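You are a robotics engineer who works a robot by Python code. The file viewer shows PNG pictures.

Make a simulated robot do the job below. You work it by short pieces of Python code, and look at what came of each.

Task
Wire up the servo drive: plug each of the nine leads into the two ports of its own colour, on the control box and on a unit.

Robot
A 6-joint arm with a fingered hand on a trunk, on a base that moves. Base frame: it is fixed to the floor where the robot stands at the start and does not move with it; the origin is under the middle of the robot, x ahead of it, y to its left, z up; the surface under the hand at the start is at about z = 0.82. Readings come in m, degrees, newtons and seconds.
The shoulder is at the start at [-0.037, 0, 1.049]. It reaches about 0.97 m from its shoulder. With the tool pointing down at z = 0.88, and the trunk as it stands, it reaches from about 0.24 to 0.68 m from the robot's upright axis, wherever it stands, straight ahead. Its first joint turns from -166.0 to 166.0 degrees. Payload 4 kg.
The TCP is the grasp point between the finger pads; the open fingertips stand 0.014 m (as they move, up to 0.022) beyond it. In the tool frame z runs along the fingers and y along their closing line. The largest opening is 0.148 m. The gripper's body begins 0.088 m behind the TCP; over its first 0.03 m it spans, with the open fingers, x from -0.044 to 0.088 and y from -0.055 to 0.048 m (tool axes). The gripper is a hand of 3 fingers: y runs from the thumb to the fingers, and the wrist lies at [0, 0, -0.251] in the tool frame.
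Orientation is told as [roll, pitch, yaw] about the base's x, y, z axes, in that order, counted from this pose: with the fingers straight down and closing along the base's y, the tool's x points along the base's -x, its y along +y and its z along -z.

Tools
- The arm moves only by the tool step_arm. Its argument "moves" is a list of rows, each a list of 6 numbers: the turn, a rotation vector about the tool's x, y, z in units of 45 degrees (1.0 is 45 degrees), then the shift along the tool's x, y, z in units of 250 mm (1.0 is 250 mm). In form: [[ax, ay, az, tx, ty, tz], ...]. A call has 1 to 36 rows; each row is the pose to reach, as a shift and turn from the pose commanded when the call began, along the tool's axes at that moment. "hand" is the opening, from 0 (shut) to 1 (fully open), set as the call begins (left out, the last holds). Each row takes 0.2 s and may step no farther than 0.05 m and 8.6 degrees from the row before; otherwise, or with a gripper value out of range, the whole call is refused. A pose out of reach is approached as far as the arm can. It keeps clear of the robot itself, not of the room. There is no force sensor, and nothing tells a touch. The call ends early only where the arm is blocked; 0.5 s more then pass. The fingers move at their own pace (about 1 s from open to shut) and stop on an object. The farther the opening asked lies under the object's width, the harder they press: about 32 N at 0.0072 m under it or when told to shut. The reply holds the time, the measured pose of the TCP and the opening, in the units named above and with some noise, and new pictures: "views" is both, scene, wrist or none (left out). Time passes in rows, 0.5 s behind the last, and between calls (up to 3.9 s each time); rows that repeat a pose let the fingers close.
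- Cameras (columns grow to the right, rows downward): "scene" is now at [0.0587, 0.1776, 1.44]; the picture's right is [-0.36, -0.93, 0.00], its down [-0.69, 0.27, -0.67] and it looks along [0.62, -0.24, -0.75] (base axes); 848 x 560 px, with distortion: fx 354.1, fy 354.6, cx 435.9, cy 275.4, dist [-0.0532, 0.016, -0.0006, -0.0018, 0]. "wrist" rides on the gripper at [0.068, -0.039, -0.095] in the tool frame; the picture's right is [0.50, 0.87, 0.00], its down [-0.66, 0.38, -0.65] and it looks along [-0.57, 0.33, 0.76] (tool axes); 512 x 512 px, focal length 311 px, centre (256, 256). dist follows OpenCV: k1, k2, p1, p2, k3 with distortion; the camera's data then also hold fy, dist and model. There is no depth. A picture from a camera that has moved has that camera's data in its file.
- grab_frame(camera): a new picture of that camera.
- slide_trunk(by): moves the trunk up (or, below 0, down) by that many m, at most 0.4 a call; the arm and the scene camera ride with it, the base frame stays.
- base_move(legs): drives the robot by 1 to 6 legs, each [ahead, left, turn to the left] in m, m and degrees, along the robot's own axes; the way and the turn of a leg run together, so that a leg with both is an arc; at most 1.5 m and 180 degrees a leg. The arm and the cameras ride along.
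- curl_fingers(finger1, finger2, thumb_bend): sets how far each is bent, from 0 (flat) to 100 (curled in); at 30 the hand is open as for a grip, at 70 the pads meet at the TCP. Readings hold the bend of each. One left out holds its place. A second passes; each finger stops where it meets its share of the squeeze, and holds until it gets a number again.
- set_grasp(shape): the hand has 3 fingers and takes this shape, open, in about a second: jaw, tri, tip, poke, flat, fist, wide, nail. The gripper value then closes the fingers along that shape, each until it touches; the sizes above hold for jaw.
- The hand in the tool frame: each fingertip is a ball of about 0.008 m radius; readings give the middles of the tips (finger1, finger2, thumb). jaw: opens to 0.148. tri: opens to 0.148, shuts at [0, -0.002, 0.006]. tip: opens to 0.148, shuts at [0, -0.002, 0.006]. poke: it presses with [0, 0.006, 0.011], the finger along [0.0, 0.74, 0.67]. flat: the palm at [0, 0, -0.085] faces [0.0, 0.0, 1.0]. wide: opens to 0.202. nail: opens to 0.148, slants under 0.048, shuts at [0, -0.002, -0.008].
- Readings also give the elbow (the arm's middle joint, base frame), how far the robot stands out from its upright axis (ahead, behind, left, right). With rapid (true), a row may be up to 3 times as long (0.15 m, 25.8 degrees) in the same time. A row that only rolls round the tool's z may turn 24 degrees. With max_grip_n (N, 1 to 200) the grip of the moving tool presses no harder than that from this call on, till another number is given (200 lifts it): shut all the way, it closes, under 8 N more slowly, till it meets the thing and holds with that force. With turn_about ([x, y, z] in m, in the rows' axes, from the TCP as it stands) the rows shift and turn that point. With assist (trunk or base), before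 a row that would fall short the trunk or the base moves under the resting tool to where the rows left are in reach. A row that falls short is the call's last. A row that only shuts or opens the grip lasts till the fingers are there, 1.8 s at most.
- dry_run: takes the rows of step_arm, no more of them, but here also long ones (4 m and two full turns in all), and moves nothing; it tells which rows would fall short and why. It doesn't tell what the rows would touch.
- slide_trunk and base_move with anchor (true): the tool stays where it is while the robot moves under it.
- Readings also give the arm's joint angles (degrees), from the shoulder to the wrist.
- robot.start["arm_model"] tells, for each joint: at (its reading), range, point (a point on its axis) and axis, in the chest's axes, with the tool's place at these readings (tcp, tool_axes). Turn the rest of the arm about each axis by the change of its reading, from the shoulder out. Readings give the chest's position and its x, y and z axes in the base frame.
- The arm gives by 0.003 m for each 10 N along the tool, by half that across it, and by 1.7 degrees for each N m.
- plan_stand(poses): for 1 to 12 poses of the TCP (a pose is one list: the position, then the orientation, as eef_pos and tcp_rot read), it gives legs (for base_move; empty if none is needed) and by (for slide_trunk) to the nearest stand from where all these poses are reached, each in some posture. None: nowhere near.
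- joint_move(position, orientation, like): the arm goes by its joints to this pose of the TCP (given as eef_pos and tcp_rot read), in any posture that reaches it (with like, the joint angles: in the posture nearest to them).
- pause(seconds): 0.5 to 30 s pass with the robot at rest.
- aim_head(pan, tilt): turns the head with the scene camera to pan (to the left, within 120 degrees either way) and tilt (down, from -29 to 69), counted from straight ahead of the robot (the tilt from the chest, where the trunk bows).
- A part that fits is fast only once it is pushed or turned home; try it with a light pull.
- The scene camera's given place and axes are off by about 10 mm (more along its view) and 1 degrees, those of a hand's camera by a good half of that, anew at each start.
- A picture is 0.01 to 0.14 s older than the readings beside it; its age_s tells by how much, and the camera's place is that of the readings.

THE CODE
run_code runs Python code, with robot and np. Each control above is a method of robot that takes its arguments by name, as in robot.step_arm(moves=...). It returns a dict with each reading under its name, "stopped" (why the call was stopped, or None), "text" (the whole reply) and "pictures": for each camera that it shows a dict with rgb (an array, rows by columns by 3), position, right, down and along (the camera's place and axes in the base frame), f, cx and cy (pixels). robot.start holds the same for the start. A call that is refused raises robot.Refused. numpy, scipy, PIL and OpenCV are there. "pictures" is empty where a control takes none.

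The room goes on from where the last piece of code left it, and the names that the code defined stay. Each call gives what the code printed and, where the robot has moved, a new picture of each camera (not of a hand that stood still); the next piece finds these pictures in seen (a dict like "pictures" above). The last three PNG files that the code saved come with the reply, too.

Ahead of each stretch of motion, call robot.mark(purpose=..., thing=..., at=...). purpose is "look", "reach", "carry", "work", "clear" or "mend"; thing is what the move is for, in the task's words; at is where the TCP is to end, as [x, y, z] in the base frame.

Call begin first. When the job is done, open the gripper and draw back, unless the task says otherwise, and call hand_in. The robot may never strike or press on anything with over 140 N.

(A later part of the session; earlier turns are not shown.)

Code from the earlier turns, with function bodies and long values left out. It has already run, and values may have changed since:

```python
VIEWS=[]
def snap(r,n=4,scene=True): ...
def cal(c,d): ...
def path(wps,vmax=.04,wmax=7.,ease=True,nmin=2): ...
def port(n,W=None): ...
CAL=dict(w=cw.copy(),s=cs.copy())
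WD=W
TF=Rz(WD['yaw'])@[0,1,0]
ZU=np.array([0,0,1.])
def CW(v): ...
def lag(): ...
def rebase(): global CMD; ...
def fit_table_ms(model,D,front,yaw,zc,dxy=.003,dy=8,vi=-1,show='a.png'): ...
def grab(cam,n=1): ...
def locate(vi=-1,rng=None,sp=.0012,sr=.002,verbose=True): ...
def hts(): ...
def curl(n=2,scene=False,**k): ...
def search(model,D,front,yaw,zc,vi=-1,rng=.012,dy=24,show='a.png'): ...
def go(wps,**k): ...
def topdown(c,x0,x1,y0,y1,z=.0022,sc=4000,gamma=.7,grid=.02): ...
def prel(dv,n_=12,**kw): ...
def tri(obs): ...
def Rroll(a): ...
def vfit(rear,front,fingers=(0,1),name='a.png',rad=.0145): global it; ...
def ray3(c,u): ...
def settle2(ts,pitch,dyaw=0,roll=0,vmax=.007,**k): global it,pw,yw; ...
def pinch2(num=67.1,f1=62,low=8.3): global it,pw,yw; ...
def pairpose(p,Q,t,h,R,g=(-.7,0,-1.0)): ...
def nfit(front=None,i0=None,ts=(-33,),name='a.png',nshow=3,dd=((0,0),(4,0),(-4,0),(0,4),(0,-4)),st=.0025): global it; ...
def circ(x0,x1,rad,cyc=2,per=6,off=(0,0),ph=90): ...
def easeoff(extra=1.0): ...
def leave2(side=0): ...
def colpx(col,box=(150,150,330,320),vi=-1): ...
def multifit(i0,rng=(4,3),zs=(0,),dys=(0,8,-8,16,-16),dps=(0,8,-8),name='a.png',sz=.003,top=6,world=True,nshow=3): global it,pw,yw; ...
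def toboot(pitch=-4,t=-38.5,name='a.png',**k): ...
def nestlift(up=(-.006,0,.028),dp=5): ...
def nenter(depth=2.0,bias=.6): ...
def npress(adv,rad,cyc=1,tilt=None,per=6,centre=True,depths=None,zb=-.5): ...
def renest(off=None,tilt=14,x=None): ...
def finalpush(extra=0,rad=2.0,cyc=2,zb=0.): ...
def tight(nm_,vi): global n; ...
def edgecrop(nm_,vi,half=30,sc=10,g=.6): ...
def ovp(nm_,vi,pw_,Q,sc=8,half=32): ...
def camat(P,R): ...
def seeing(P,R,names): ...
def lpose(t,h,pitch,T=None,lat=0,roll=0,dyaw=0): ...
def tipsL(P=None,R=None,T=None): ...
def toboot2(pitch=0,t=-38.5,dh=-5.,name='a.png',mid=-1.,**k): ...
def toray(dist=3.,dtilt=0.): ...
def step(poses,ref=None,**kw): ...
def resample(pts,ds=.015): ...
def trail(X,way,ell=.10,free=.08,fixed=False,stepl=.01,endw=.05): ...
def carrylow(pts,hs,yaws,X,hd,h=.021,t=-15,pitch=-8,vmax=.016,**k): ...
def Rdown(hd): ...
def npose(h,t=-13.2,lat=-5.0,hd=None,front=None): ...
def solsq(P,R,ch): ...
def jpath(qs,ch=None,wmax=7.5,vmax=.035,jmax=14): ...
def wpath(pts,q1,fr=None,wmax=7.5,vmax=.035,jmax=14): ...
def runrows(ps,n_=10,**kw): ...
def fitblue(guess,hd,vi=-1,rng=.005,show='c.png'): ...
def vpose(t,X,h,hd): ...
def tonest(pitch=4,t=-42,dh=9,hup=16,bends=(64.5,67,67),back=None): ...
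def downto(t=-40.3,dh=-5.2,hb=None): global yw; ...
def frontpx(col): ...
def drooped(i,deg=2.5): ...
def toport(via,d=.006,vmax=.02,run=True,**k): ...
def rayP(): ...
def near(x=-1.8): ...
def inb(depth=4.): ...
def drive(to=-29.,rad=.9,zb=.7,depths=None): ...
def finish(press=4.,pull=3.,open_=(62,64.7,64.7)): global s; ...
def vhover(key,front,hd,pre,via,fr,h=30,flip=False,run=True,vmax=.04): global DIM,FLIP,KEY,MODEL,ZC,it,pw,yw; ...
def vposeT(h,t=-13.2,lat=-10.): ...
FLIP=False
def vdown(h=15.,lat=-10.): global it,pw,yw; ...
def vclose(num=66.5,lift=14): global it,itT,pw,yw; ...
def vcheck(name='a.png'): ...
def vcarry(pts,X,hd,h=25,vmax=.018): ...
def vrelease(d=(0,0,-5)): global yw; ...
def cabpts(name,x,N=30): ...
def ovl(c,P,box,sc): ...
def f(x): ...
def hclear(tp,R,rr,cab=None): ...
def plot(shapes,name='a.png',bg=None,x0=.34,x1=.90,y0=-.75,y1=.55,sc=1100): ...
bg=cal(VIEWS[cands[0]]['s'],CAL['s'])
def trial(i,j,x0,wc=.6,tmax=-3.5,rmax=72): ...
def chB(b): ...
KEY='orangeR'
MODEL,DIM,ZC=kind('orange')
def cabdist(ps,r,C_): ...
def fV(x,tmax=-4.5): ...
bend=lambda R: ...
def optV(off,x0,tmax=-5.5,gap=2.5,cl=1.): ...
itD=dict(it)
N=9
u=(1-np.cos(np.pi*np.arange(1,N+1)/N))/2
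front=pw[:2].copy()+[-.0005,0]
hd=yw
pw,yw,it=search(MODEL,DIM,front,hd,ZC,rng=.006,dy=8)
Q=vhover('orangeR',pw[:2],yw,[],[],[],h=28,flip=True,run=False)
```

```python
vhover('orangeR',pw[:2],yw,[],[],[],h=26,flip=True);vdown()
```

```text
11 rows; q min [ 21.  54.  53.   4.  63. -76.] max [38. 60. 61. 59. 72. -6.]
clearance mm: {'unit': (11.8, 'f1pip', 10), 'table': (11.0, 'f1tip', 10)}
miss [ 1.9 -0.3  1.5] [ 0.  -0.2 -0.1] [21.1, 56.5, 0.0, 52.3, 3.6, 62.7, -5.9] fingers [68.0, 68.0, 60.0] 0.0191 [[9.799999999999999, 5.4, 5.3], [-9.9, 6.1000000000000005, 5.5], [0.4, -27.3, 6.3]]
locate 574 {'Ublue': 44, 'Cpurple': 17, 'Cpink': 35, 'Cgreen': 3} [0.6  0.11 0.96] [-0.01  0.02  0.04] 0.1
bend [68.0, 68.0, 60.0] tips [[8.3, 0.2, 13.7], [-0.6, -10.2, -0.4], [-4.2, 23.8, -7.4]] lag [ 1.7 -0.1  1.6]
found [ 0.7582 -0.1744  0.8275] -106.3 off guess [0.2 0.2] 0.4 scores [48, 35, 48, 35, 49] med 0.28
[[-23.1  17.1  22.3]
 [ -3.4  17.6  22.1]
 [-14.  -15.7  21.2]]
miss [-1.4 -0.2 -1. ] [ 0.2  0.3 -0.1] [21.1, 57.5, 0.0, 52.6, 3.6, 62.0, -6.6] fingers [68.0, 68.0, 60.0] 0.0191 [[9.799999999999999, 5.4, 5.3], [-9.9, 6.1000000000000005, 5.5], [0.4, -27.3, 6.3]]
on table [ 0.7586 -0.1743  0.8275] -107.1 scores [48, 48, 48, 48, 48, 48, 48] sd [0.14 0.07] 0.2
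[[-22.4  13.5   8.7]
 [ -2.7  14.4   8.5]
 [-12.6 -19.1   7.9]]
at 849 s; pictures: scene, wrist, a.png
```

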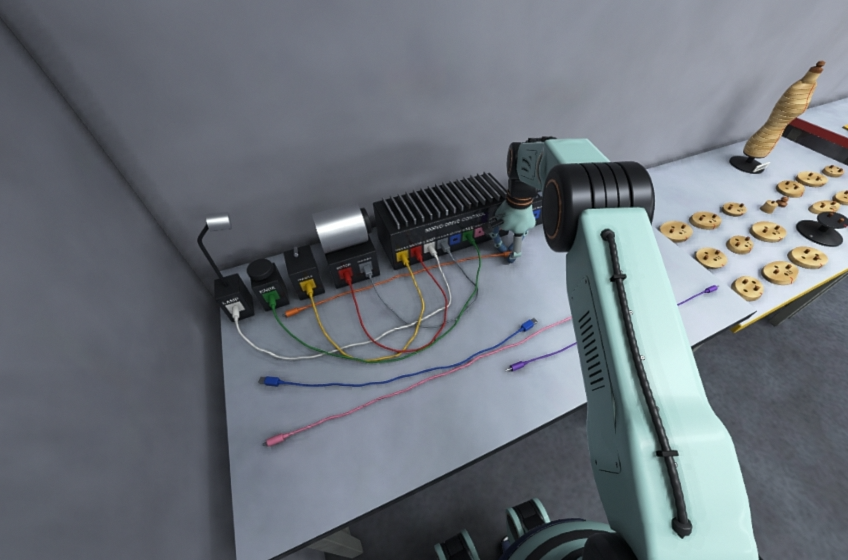

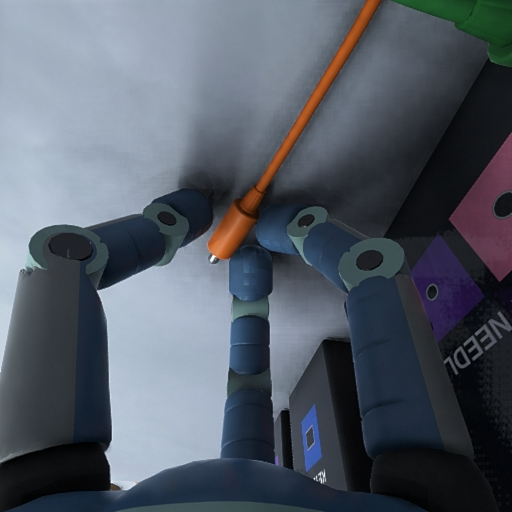

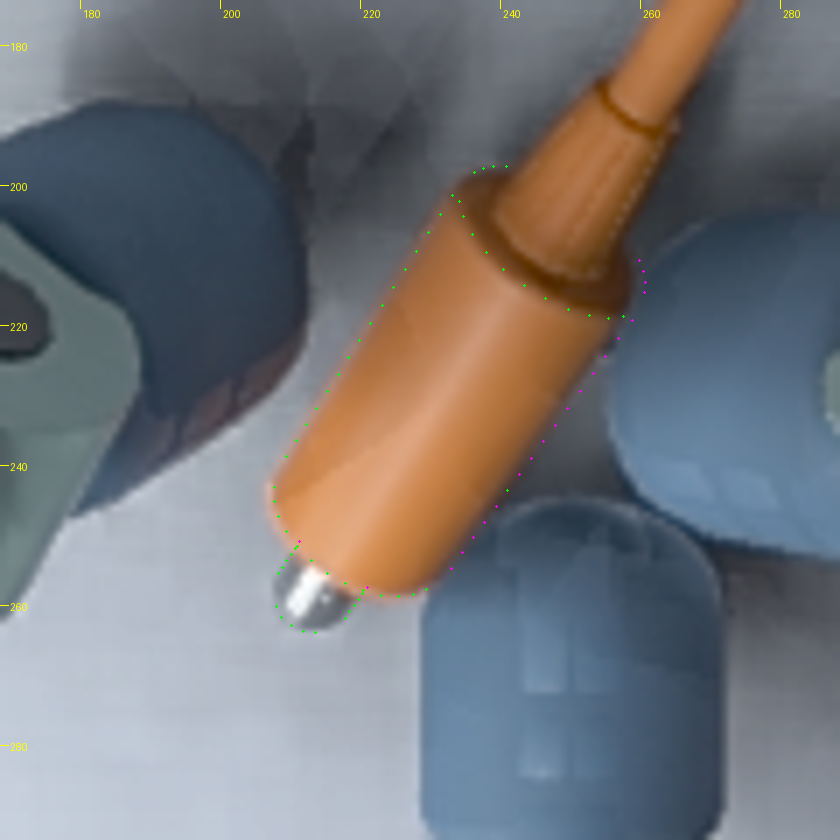

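```python
vclose()
```

```text
locate 576 {'Ublue': 44, 'Cpurple': 18, 'Cpink': 23} [ 0.93 -0.61  0.04] [0.06 0.02 0.05] 0.09
bend [68.0, 68.0, 64.0] tips [[8.3, 0.2, 13.7], [-0.6, -10.2, -0.4], [-1.2, 20.2, -6.8]] lag [-0.7  0.2  2.1]
on table [ 0.7583 -0.1743  0.8275] -106.7 scores [40, 29, 40, 40, 40, 40, 40] sd [0.14 0.08] 0.3
[[-22.4  13.1  10.8]
 [ -2.7  13.9  10.5]
 [-12.8 -15.3   7.8]] [[0.0098, 0.0054, 0.0053], [-0.0099, 0.0061, 0.0055], [0.0004, -0.0231, 0.0085]]
gap 28.8
NOT GRIPPED
at 851 s; pictures: scene, wrist, b.png
```

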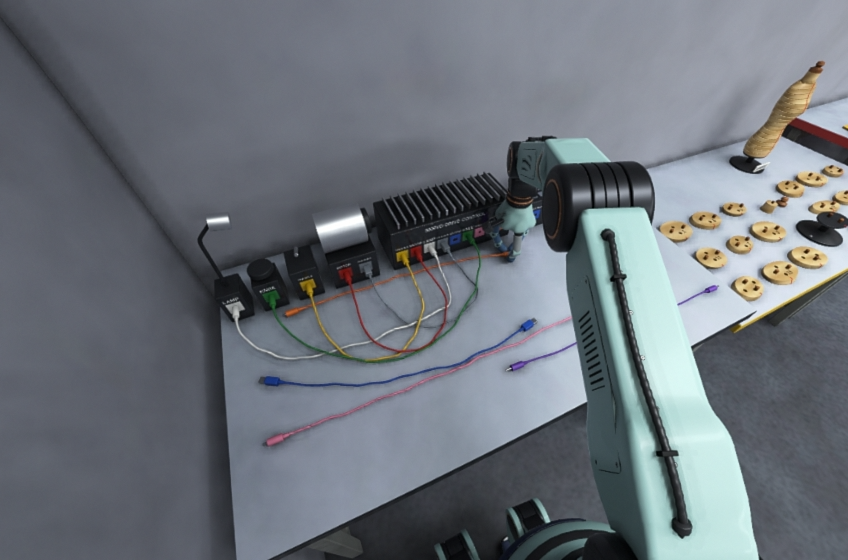

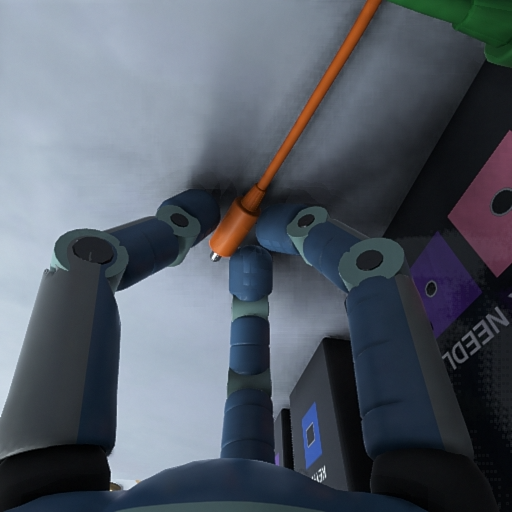

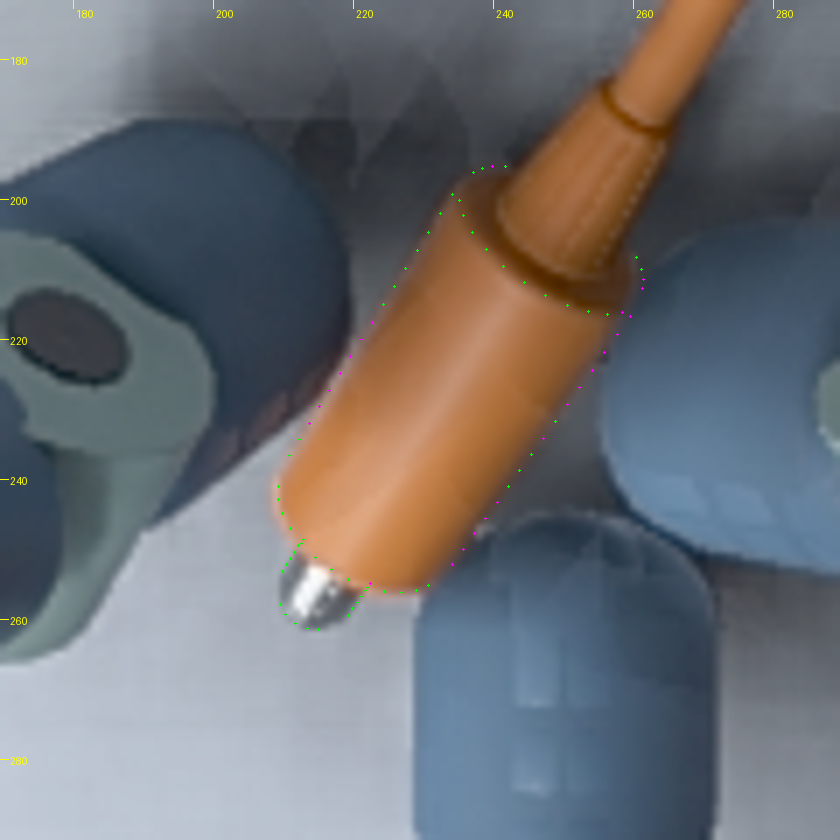

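```python
prel([(-.5,0,1.1)],n_=1);curl(thumb_bend=66.5,n=8);pw,yw,it=fit_table_ms(MODEL,DIM,pw[:2],yw,ZC,dxy=.0015,dy=4,show='b.png');print(tipsL(),VIEWS[-1]['r']['fingertips']);itT=it
```

```text
moved [-0.9  1.  -0.3] asked [-0.5  0.   1.1] h [10.5 11.1  8.2]
locate 578 {'Ublue': 44, 'Cpurple': 14, 'Cpink': 23} [ 0.41 -1.64  0.47] [ 0.04  0.03 -0.  ] 0.08
bend [67.0, 68.0, 66.0] tips [[10.5, -0.6, 13.9], [-0.3, -10.5, -1.0], [-0.6, 14.9, -4.5]] lag [0.6 0.3 0.7]
on table [ 0.757  -0.1758  0.8275] -104.0 scores [23, 19, 32, 23, 32, 25, 18] sd [0.18 0.09] 0.3
[[-25.1  17.7   8.8]
 [ -4.3  16.2   9.7]
 [-15.3  -6.9   8.2]] [[0.0105, 0.0068, 0.007], [-0.0103, 0.0062, 0.0061], [-0.0003, -0.0174, 0.0077]]
at 852 s; pictures: scene, wrist, b.png
```

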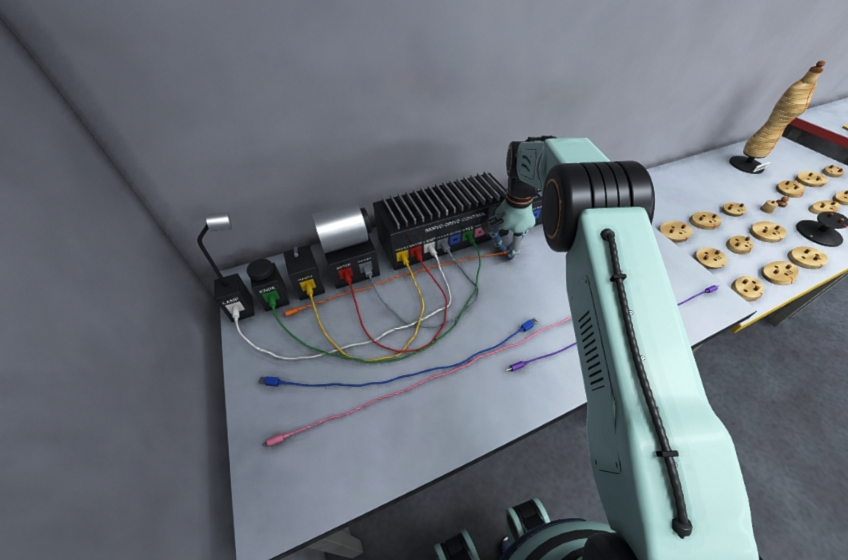

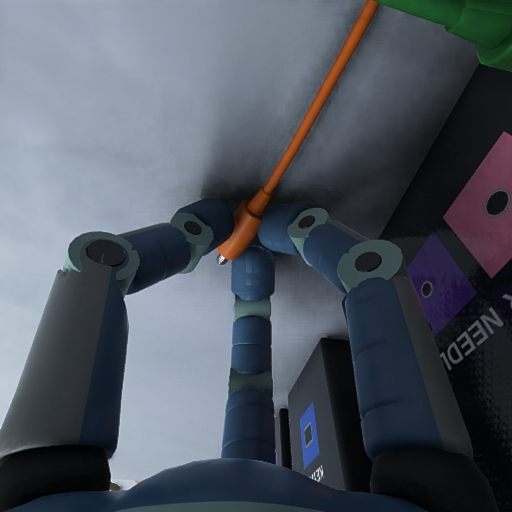

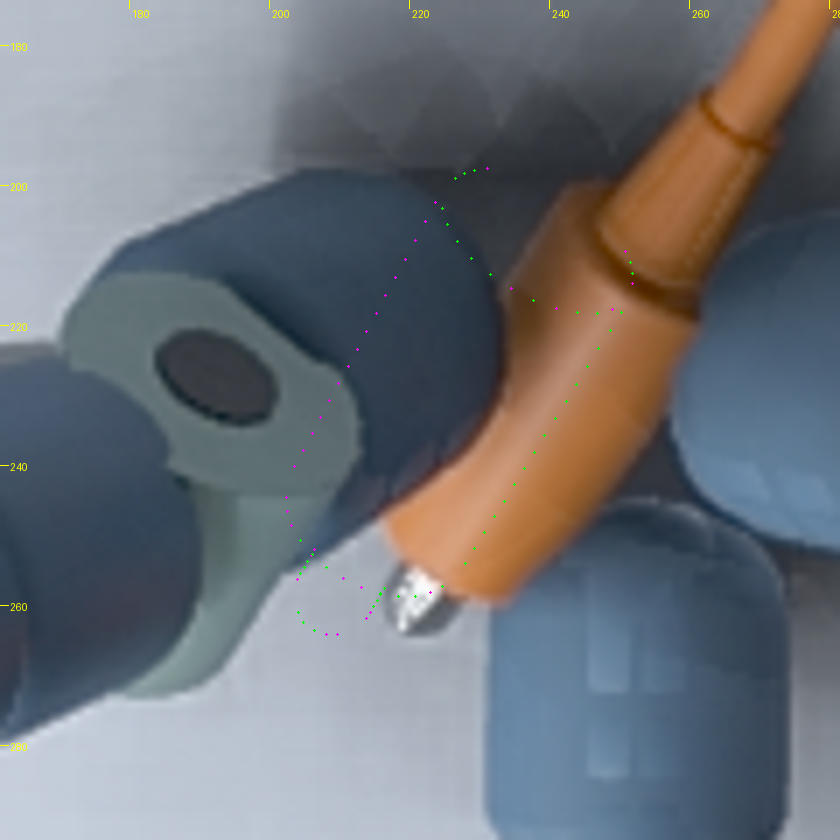

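```python
pw,yw,it=search(MODEL,DIM,np.array([.761,-.1755]),-106.5,ZC,rng=.004,dy=4,show='b.png');print(tipsL());itT=it
rebase();robot.mark(purpose='carry',thing='orange lead plug',at=[.485,-.51,.845])
prel([(0,0,3),(1,0,9),(2,0,15)],n_=10);vcheck();itT=it
```

```text
found [ 0.7631 -0.1747  0.8275] -105.6 off guess [2.1 0.8] 0.9 scores [23, 21, 26, 26, 36] med 0.18
[[-22.8  11.5   8.8]
 [ -2.   10.6   9.7]
 [-12.4 -12.9   8.2]]
moved [ 2.6 -1.6 13.8] asked [ 2  0 15] h [22.6 23.5 22. ]
36 0.23 axis [[760.7, -177.2, 19.7], [765.9, -160.0, 19.6], [770.7, -143.7, 19.5]] [  -0.    -0.4 -106.6] tips h [22.6 23.5 22. ]
29 0.27 axis [[759.4, -176.4, 19.7], [765.8, -159.6, 20.3], [771.8, -143.7, 20.8]] [  -0.1    1.9 -110.7] tips h [22.6 23.5 22. ]
579 G [-1.2 -2.8 -9.4] [  37.3   46.3 -134.1] n 45 sc 36 med 0.23 f1,f2,th in plug [[-23.6, 11.0, 3.0], [-2.7, 10.5, 3.8], [-12.6, -13.1, 2.4]]
[67.0, 67.0, 66.0] [[0.0105, 0.0068, 0.007], [-0.0103, 0.0062, 0.0061], [-0.0003, -0.0174, 0.0077]]
at 853 s; pictures: scene, wrist, b.png, a.png
```

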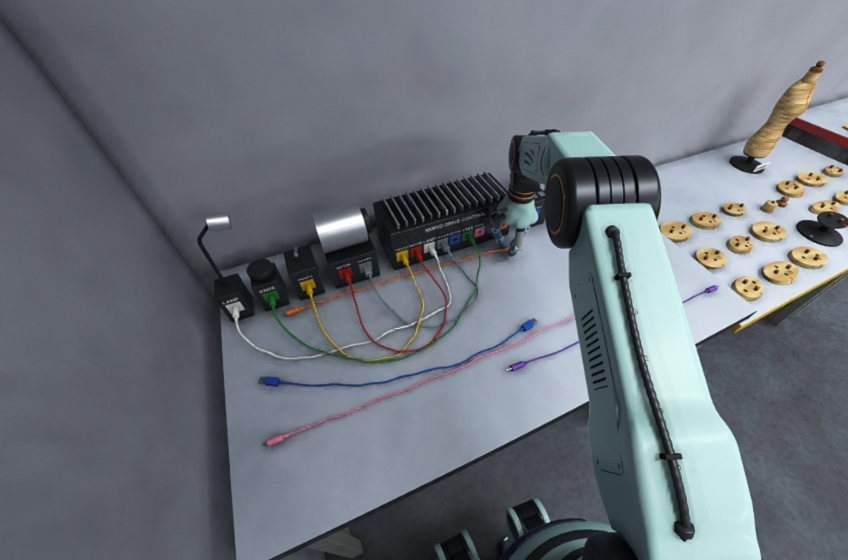

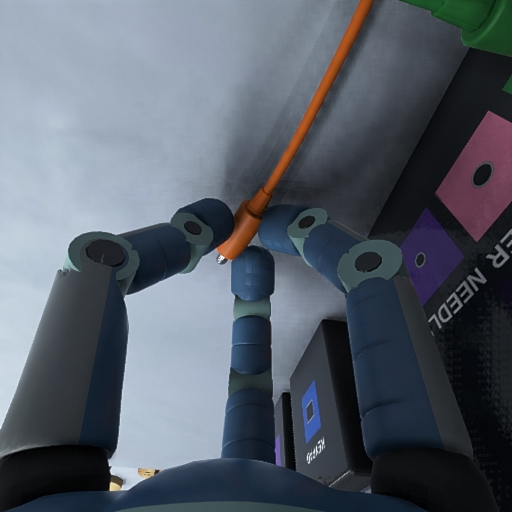

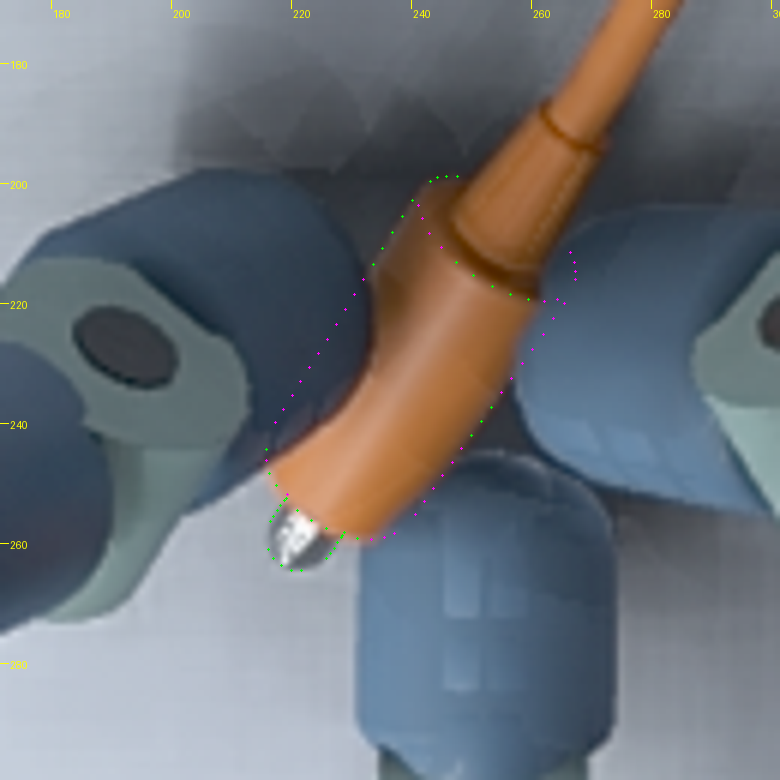

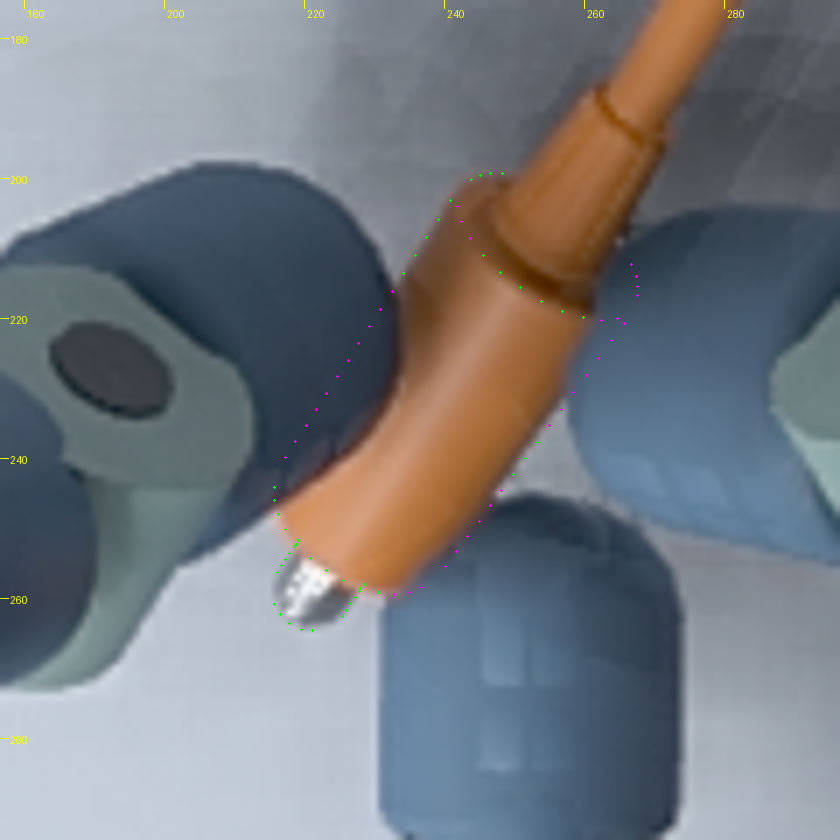

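```python
X0=resample(np.array([(.765,-.161),(.779,-.11),(.790,-.04),(.792,.05),(.785,.15),(.772,.27),(.768,.385)]));print(len(X0)*.015)
for k,way in enumerate([[(.685,-.44),(.60,-.53),(.48,-.535),(.37,-.50),(.365,-.555),(.41,-.57),(.485,-.505)],
            [(.685,-.44),(.58,-.54),(.45,-.56),(.36,-.56),(.38,-.595),(.43,-.58),(.485,-.505)],
            [(.685,-.44),(.56,-.49),(.44,-.50),(.36,-.50),(.36,-.55),(.41,-.56),(.485,-.505)]]):
    out=trail(X0,way,.09,free=.1);print([(round(a),X[-1].round(3).tolist()) for a,X in out]);plot([X for a,X in out],'abc'[k]+'.png',bg=bg,y1=.2)
```

```text
0.57
[(-100, [0.764, 0.104]), (-112, [0.751, -0.003]), (-133, [0.741, -0.06]), (-150, [0.73, -0.103]), (-133, [0.717, -0.135]), (-90, [0.718, -0.134]), (-21, [0.719, -0.134])]
[(-100, [0.764, 0.104]), (-114, [0.748, -0.018]), (-133, [0.732, -0.095]), (-143, [0.713, -0.147]), (-127, [0.709, -0.156]), (-65, [0.71, -0.156]), (-10, [0.71, -0.155])]
[(-100, [0.764, 0.104]), (-122, [0.755, 0.019]), (-137, [0.741, -0.048]), (-144, [0.723, -0.096]), (-130, [0.708, -0.125]), (-82, [0.709, -0.124]), (-21, [0.709, -0.124])]
at 853 s; pictures: a.png, b.png, c.png
```

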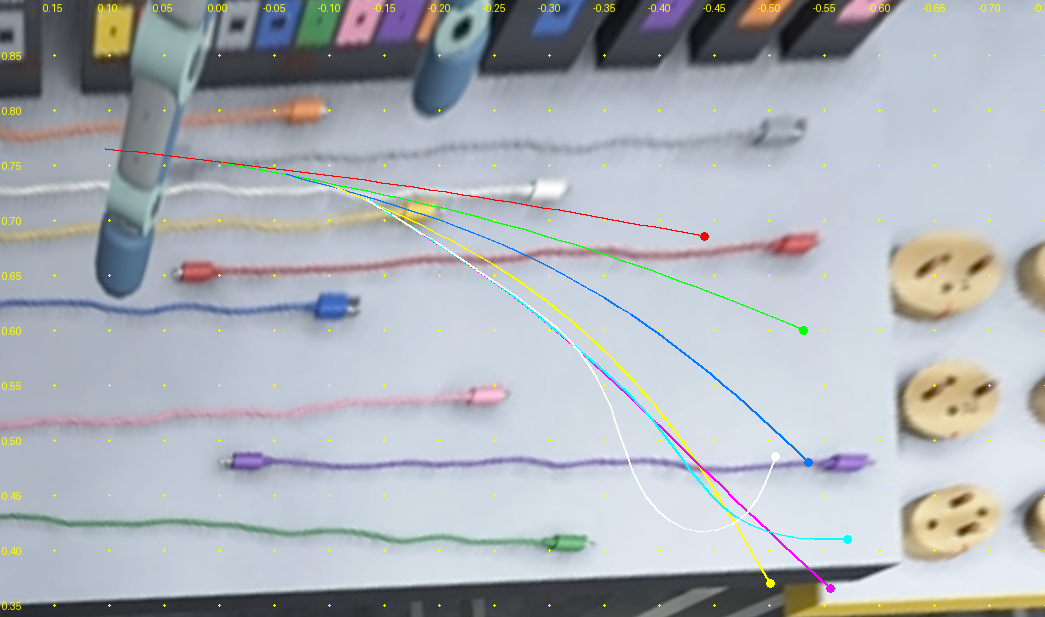

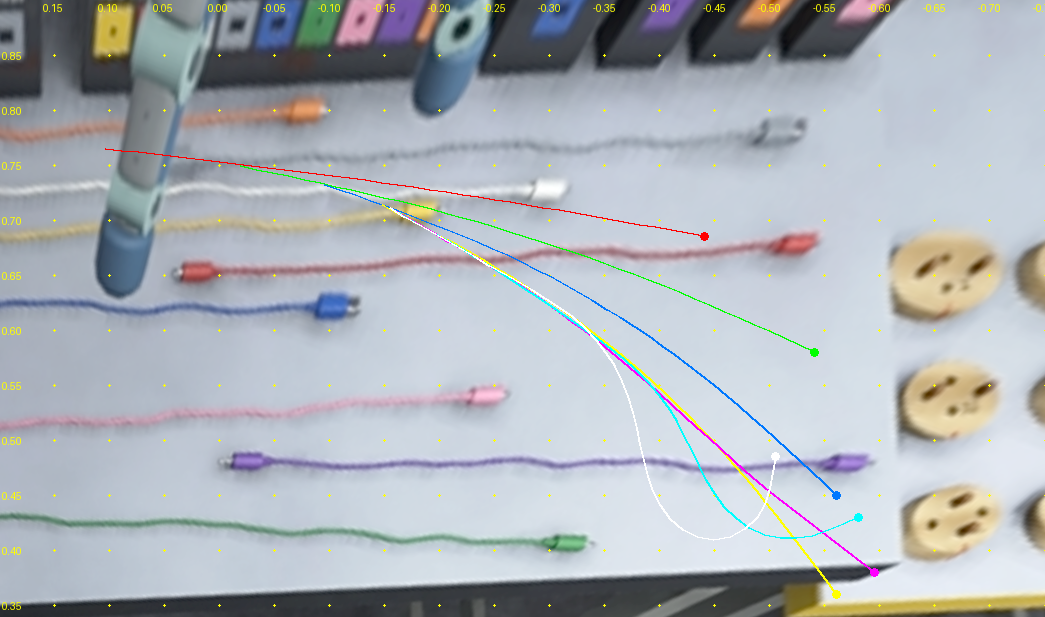

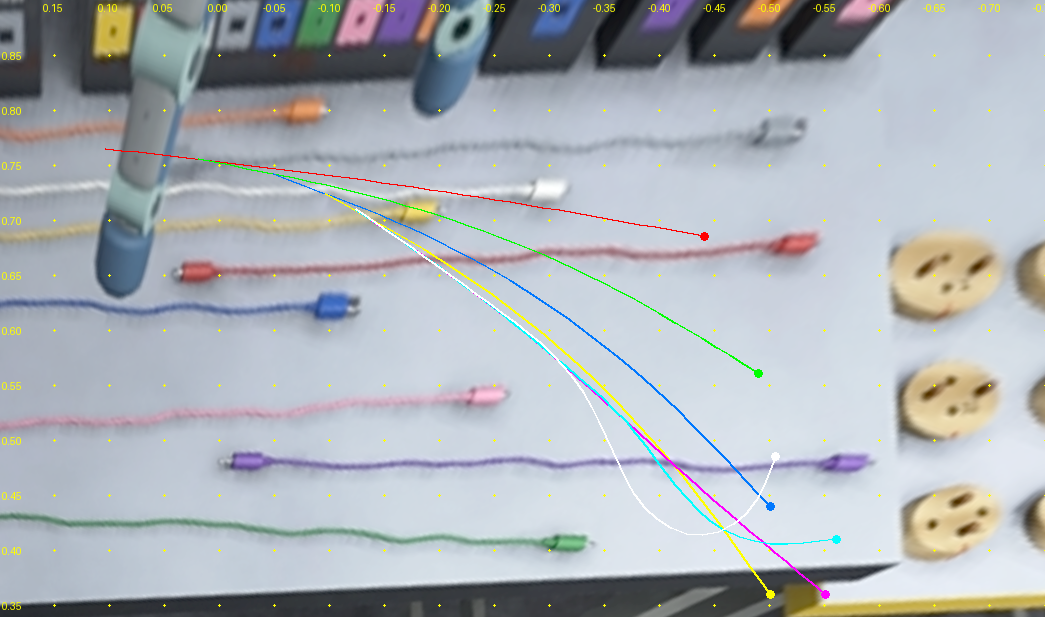

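```python
robot.mark(purpose='carry',thing='orange lead plug',at=[.685,-.44,.85])
r=robot.base_move(legs=[[-.08,-.28,0]]);print(r['stopped'],r['text'][:500]);v=snap(r,10,True);locate();vcheck()
```

```text
None clock: 856.3
eef_pos: [0.6884, -0.4423, 0.8502]
tcp_rot: [-0.2, 0.0, -106.2]
finger_gap: 0.0104
shape: fingers
bend: [67.0, 67.0, 66.0]
fingertips: [[0.0105, 0.0068, 0.007], [-0.0103, 0.0062, 0.0061], [-0.0003, -0.0174, 0.0077]]
joint angles: [21.3, 56.0, 0.0, 53.0, 3.6, 63.0, -6.7]
elbow: [0.3903, -0.3199, 1.2256]
trunk travel left (down, up): [-0.25, 0.067]
robot x, y, heading: [0.0885, -0.1985, -0.2]
stands out: [0.656, 0.293, 0.356, 0.299]
chest position: [0.028, -0.1968, 1.1032]
chest axes:
locate 580 {} [0. 0. 0.] [0. 0. 0.] None
37 0.25 axis [[680.6, -454.8, 19.3], [685.7, -437.6, 19.0], [690.6, -421.3, 18.6]] [  -0.1   -1.2 -106.7] tips h [22.6 23.4 22. ]
30 0.2 axis [[679.2, -454.2, 19.3], [685.6, -437.4, 19.5], [691.6, -421.5, 19.6]] [  -0.     0.4 -110.7] tips h [22.6 23.4 22. ]
580 G [-1.1 -3.  -9.8] [  36.6   45.8 -135.1] n 47 sc 37 med 0.25 f1,f2,th in plug [[-23.9, 10.8, 3.7], [-3.0, 10.4, 4.1], [-12.8, -13.2, 2.8]]
[67.0, 67.0, 66.0] [[0.0105, 0.0068, 0.007], [-0.0103, 0.0062, 0.0061], [-0.0003, -0.0174, 0.0077]]
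at 856 s; pictures: scene, wrist, a.png
```

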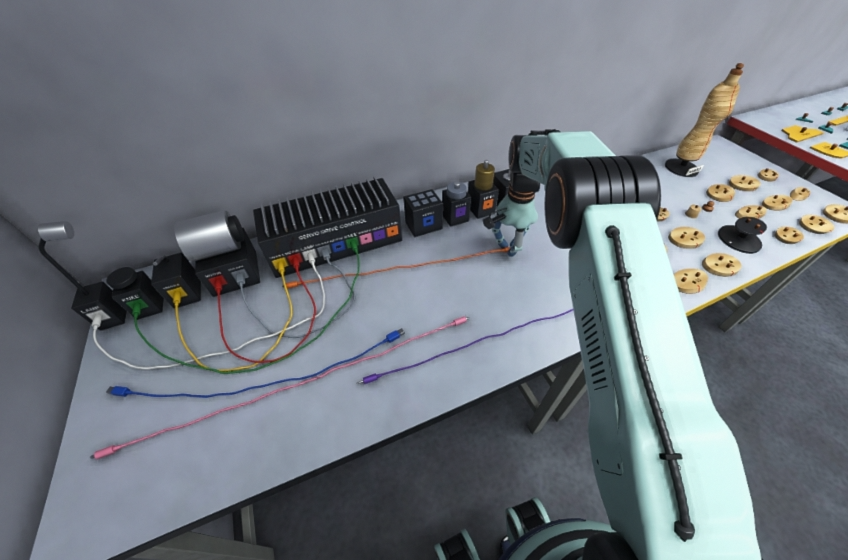

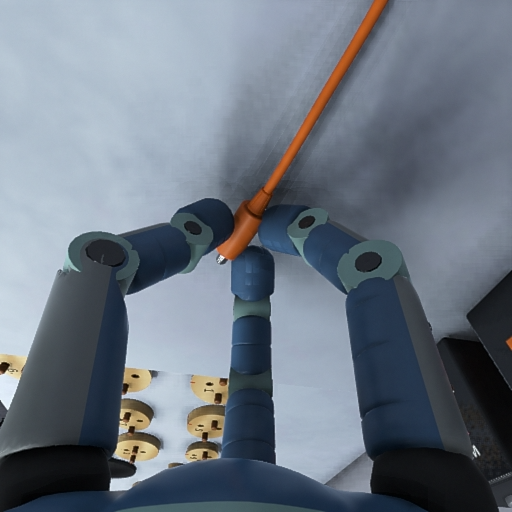

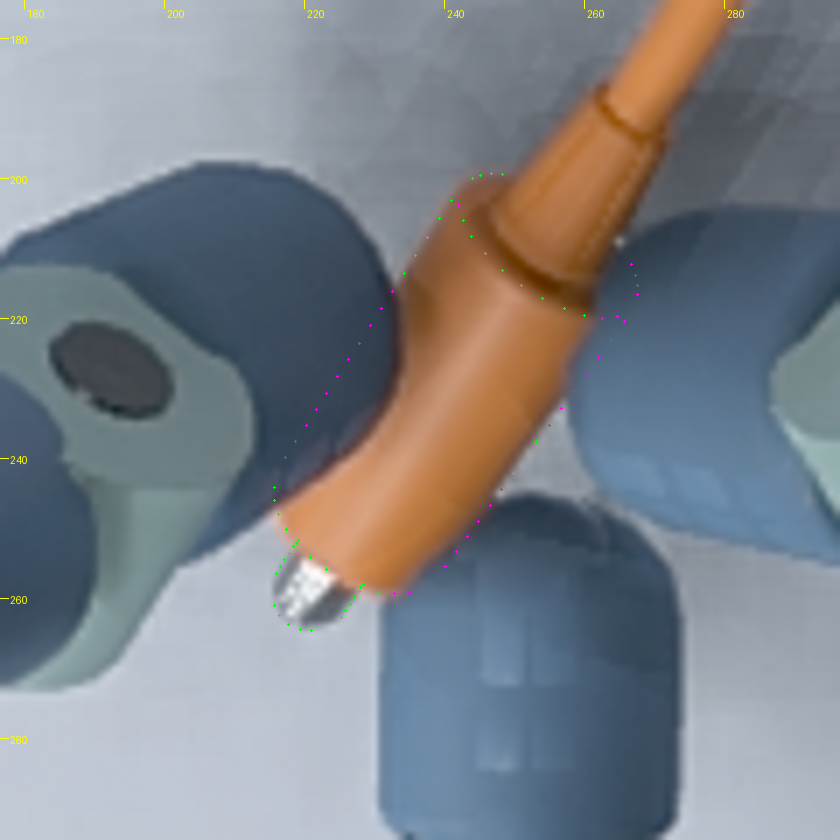

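```python
cs=cal(grab('scene',14),CAL['s']);h=WD['h']
P=[port(m)+a*h*TF+b*h*ZU for m in WD['s'] for a in(-1,1) for b in(-1,1)]
a=ovl(cs,P,(320,190,510,260),9);a.save('a.png')
topdown(cs,.38,.86,-.65,.2,z=.004,sc=1800).save('b.png')
```

```text
at 856 s; pictures: a.png, b.png
```

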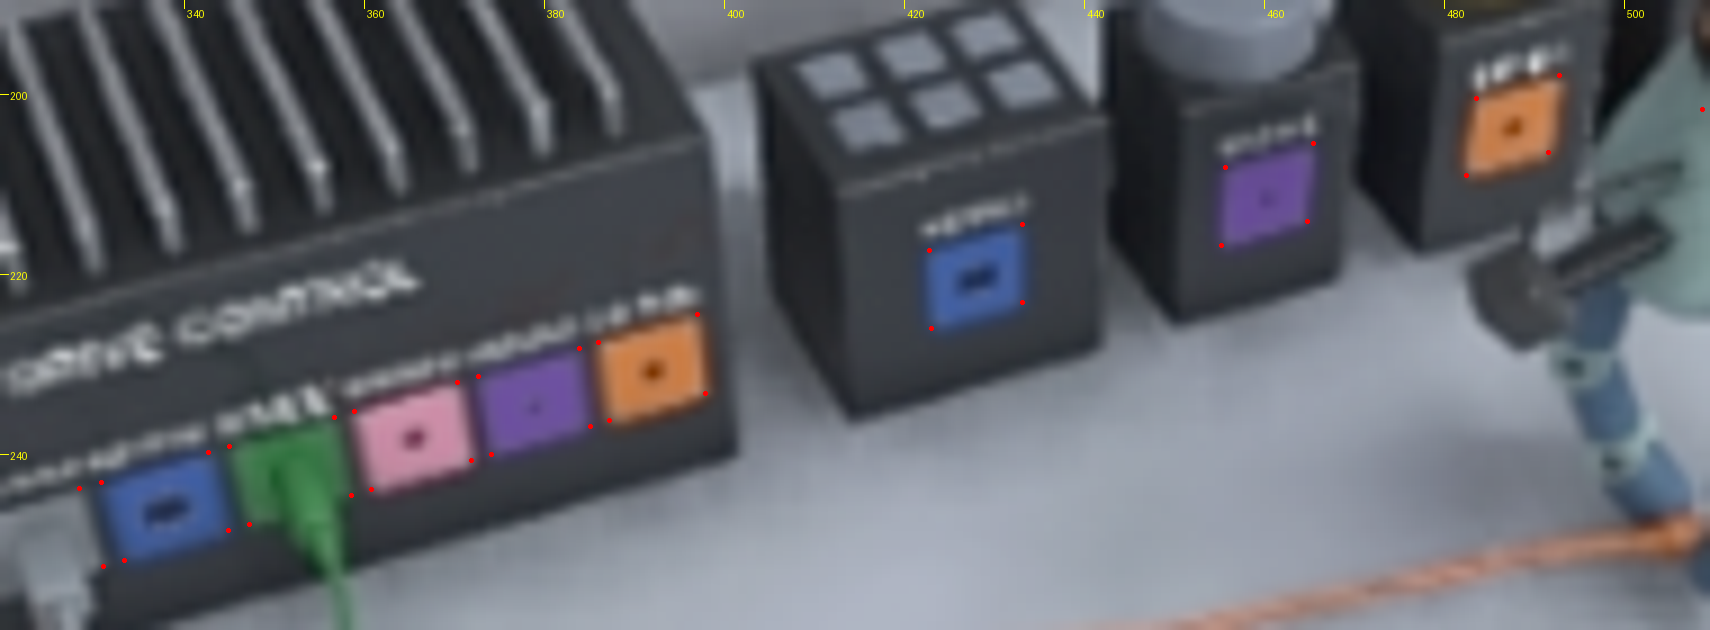

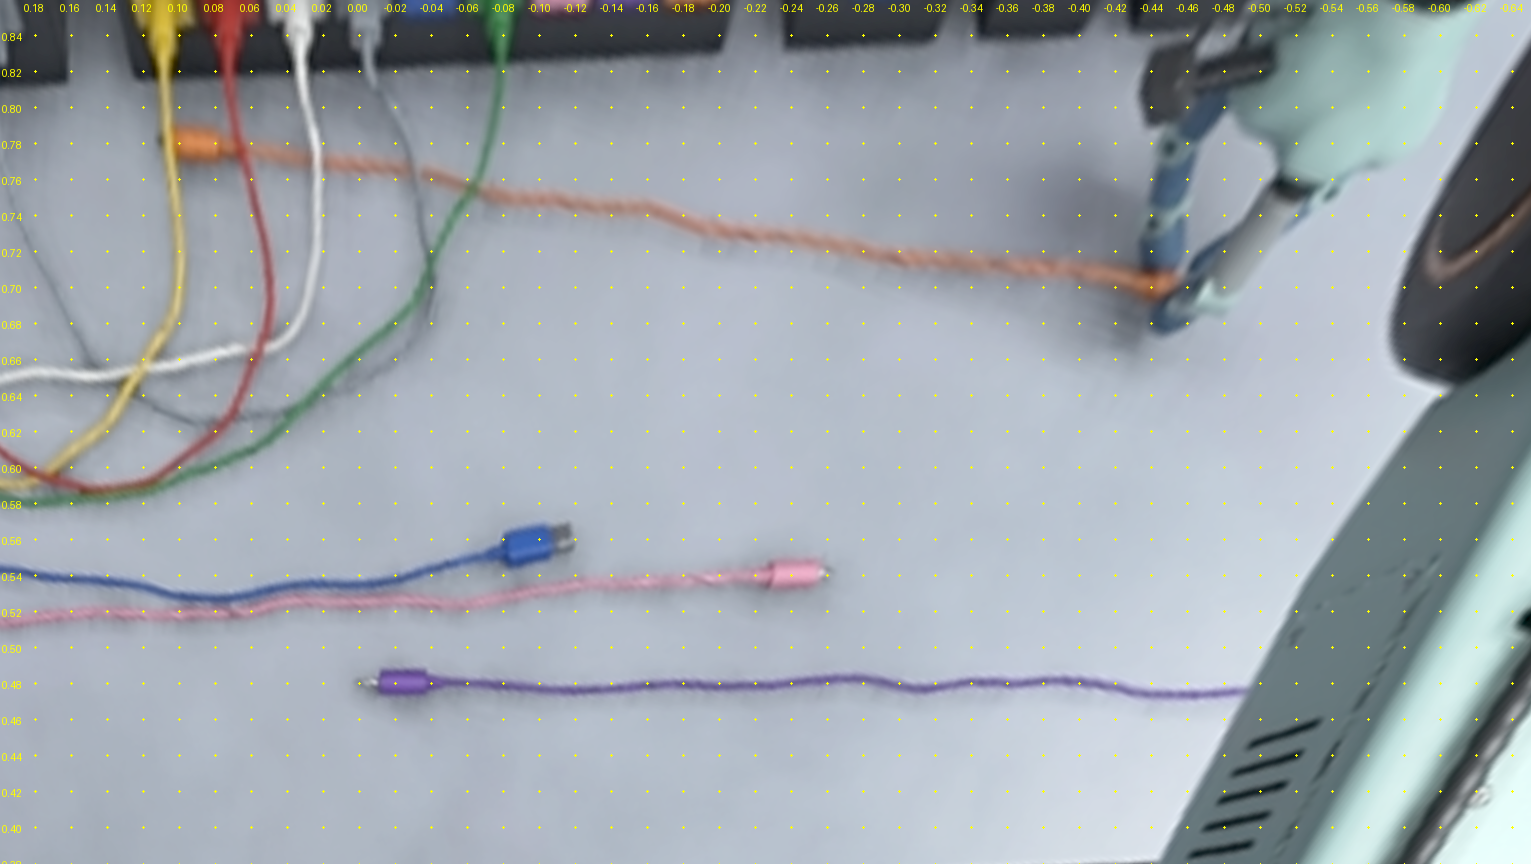

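```python
pts=[(.60,-.51,28,-118),(.48,-.535,30,-135),(.395,-.54,30,-140),(.378,-.562,30,-122),(.40,-.575,30,-90),(.44,-.555,28,-52)]
W=[vpose(-14,(x,y),hh,a+180) for x,y,hh,a in pts]+[vpose(-14,(.481,-.503),21,-14+180)];go(W,vmax=.018,wmax=5,run=False)
vcarry(pts,(.481,-.503),-14,h=21,vmax=.022)
```

```text
clearance mm: {}
46 rows; q min [  22.   31.   53.    4.   35. -118.] max [ 49.  56. 108.  11.  63.  -0.] err 0.0
clearance mm: {}
42 rows; q min [  22.   31.   53.    4.   35. -118.] max [ 49.  56. 108.  11.  63.  -0.] err 0.0
Traceback (most recent call last):
  File "code347", line 6, in go
    return go0(wps,**k)
  File "code194", line 29, in go0
    r=step(poses,ref=CMD if(usecmd and CMD is not None) else None,**kw)
  File "code568", line 10, in step
    r=_step0(poses,ref,**kw);LASTR[0]=r;return r
  File "code51", line 9, in step
    r=robot.step_arm(moves=rows,**kw)
Refused: the rows must be a list of 1 to 36 entries
at 856 s; pictures: none, as the robot has not moved
```

```python
def vcarry(pts,X,hd,h=25,vmax=.02,wmax=5):
    """pts: (x,y,h mm,heading) of the plug's middle"""
    rebase();W=[vpose(-14,(x,y),hh,a+180*FLIP) for x,y,hh,a in pts]+[vpose(-14,X,h,hd+180*FLIP)]
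    while len(path(W,vmax=vmax,wmax=wmax))>36: vmax*=1.05;wmax*=1.05
    assert wmax<8.2
    robot.mark(purpose='carry',thing=KEY[:-1]+' lead plug',at=[float(x) for x in W[-1][0]])
    go(W,vmax=vmax,wmax=wmax,n=10,scene=False,usecmd=False);vcheck()
vcarry(pts,(.481,-.503),-14,h=21,vmax=.022)
topdown(CW(VIEWS[-1]),.42,.54,-.58,-.42,z=.0022,sc=6000,grid=.01).save('b.png')
```

```text
clearance mm: {}
35 rows; q min [  22.   31.   54.    4.   35. -118.] max [ 49.  56. 108.  11.  63.  -0.] err 0.0
locate 581 {} [0. 0. 0.] [0. 0. 0.] None
miss mm [-0.   1.4  0. ] deg [-0.2  0.   0.2] lag [-0.   1.4  0. ] bend [68.0, 67.0, 66.0] tips [[9.7, -0.7, 15.4], [-0.3, -10.5, -1.0], [-1.5, 13.4, -3.3]]
39 0.09 axis [[494.3, -505.4, 20.4], [476.8, -501.0, 21.0], [460.4, -496.9, 21.6]] [  0.1   1.9 -14.1] tips h [25.6 25.  24.8]
34 0.12 axis [[494.2, -505.6, 21.1], [476.8, -500.8, 20.4], [460.5, -496.3, 19.7]] [  0.   -2.2 -15.5] tips h [25.6 25.  24.8]
581 G [ -0.6  -2.4 -10. ] [  38.9   48.3 -132. ] n 42 sc 39 med 0.09 f1,f2,th in plug [[-24.4, 11.9, 4.3], [-2.8, 10.9, 4.5], [-12.4, -11.2, 4.0]]
[68.0, 67.0, 66.0] [[0.0112, 0.0073, 0.0055], [-0.0103, 0.0062, 0.0061], [-0.0006, -0.0158, 0.0063]]
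at 863 s; pictures: scene, wrist, a.png, b.png
```

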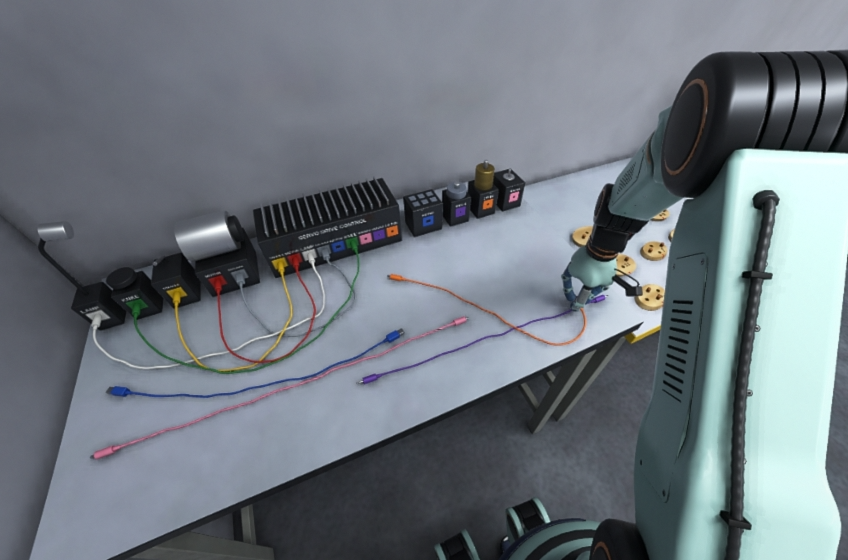

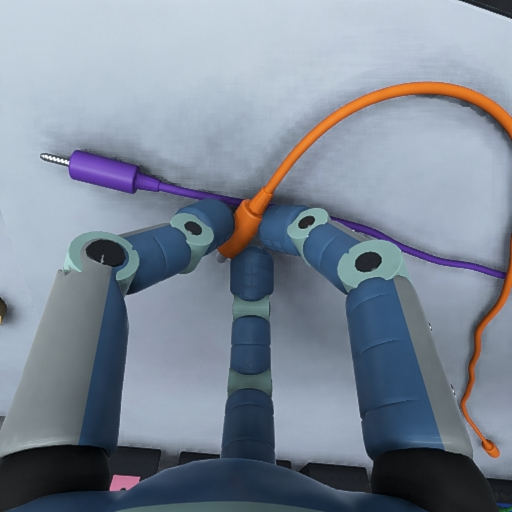

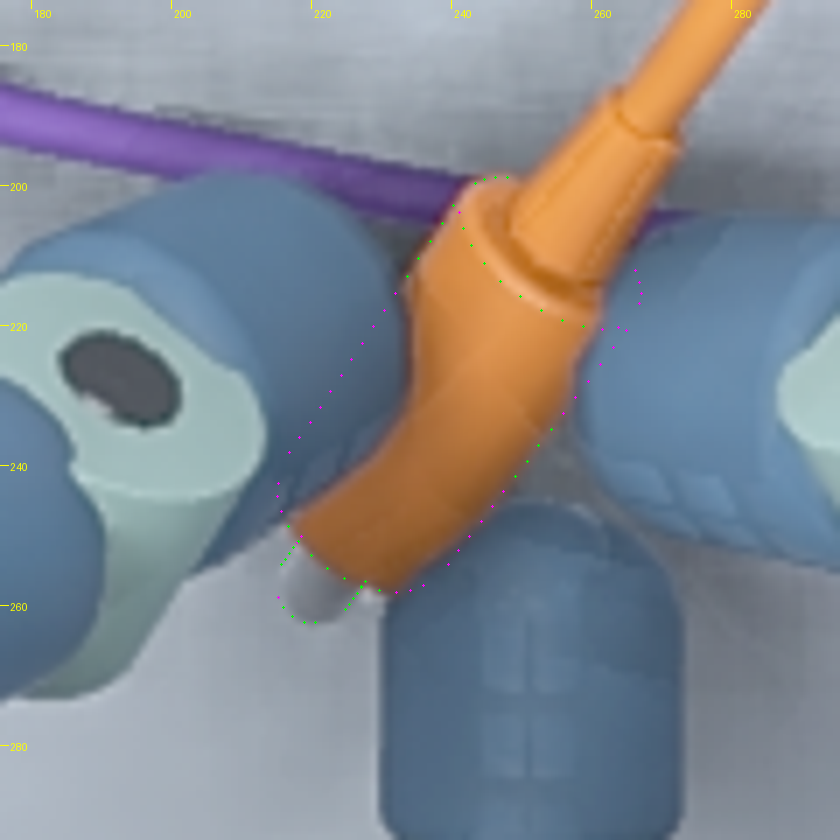

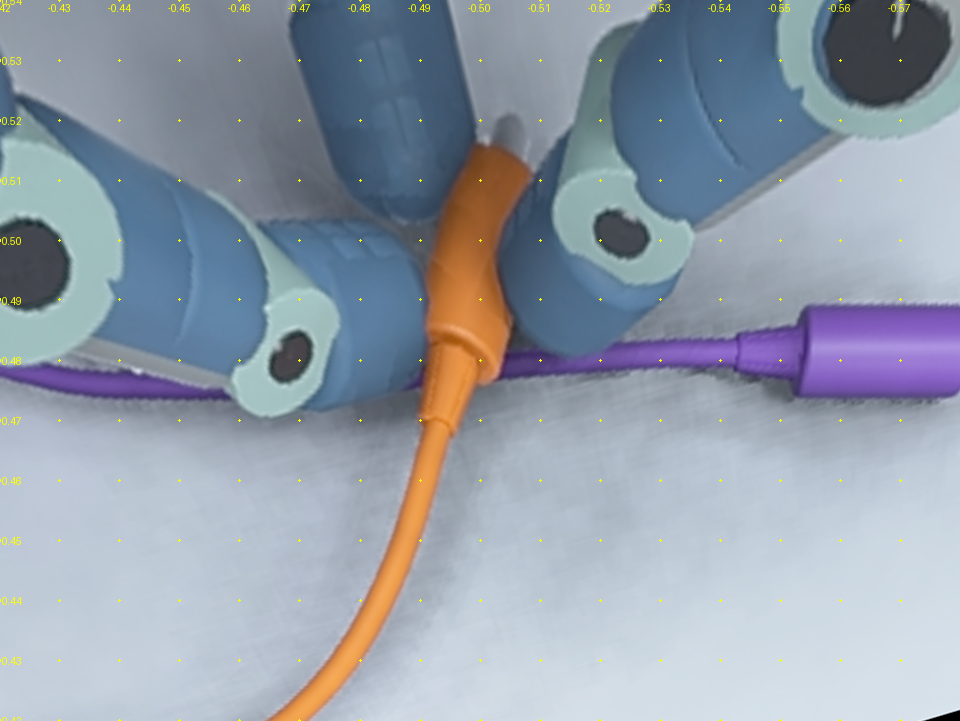

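```python
vrelease((3.5,0,-8.5));topdown(CW(VIEWS[-1]),.42,.54,-.58,-.42,z=.0022,sc=6000,grid=.01).save('b.png')
```

```text
moved [ 3.8 -0.3 -8.1] asked [ 3.5  0.  -8.5] h [15.3 15.6 16.7]
locate 583 {} [0. 0. 0.] [0. 0. 0.] None
bend [66.0, 65.0, 61.0] tips [[11.3, -0.5, 16.7], [-0.9, -14.2, -3.3], [-4.9, 22.8, -7.3]] lag [ 0.2 -0.4  0.6]
29 0.26 axis [[493.0, -510.0, 5.9], [476.6, -505.0, 11.2], [461.0, -500.3, 16.2]] [  0.9  17.1 -17. ] tips h [16.9 16.2 17.5]
25 0.27 axis [[494.0, -507.9, 5.6], [477.0, -504.4, 10.4], [461.0, -501.0, 14.9]] [  0.8  15.4 -11.9] tips h [16.9 16.2 17.5]
25 0.36 axis [[492.8, -512.1, 8.7], [476.7, -504.6, 11.4], [461.5, -497.4, 14.1]] [ -0.    8.8 -25.1] tips h [16.9 16.2 17.5]
583 G [  5.5   3.4 -12.6] [  52.6   60.9 -116.7] n 45 sc 29 med 0.26 f1,f2,th in plug [[-25.2, 16.1, 3.6], [0.9, 17.8, 10.9], [-10.8, -17.7, 9.2]]
at 865 s; pictures: scene, wrist, a.png, b.png
```

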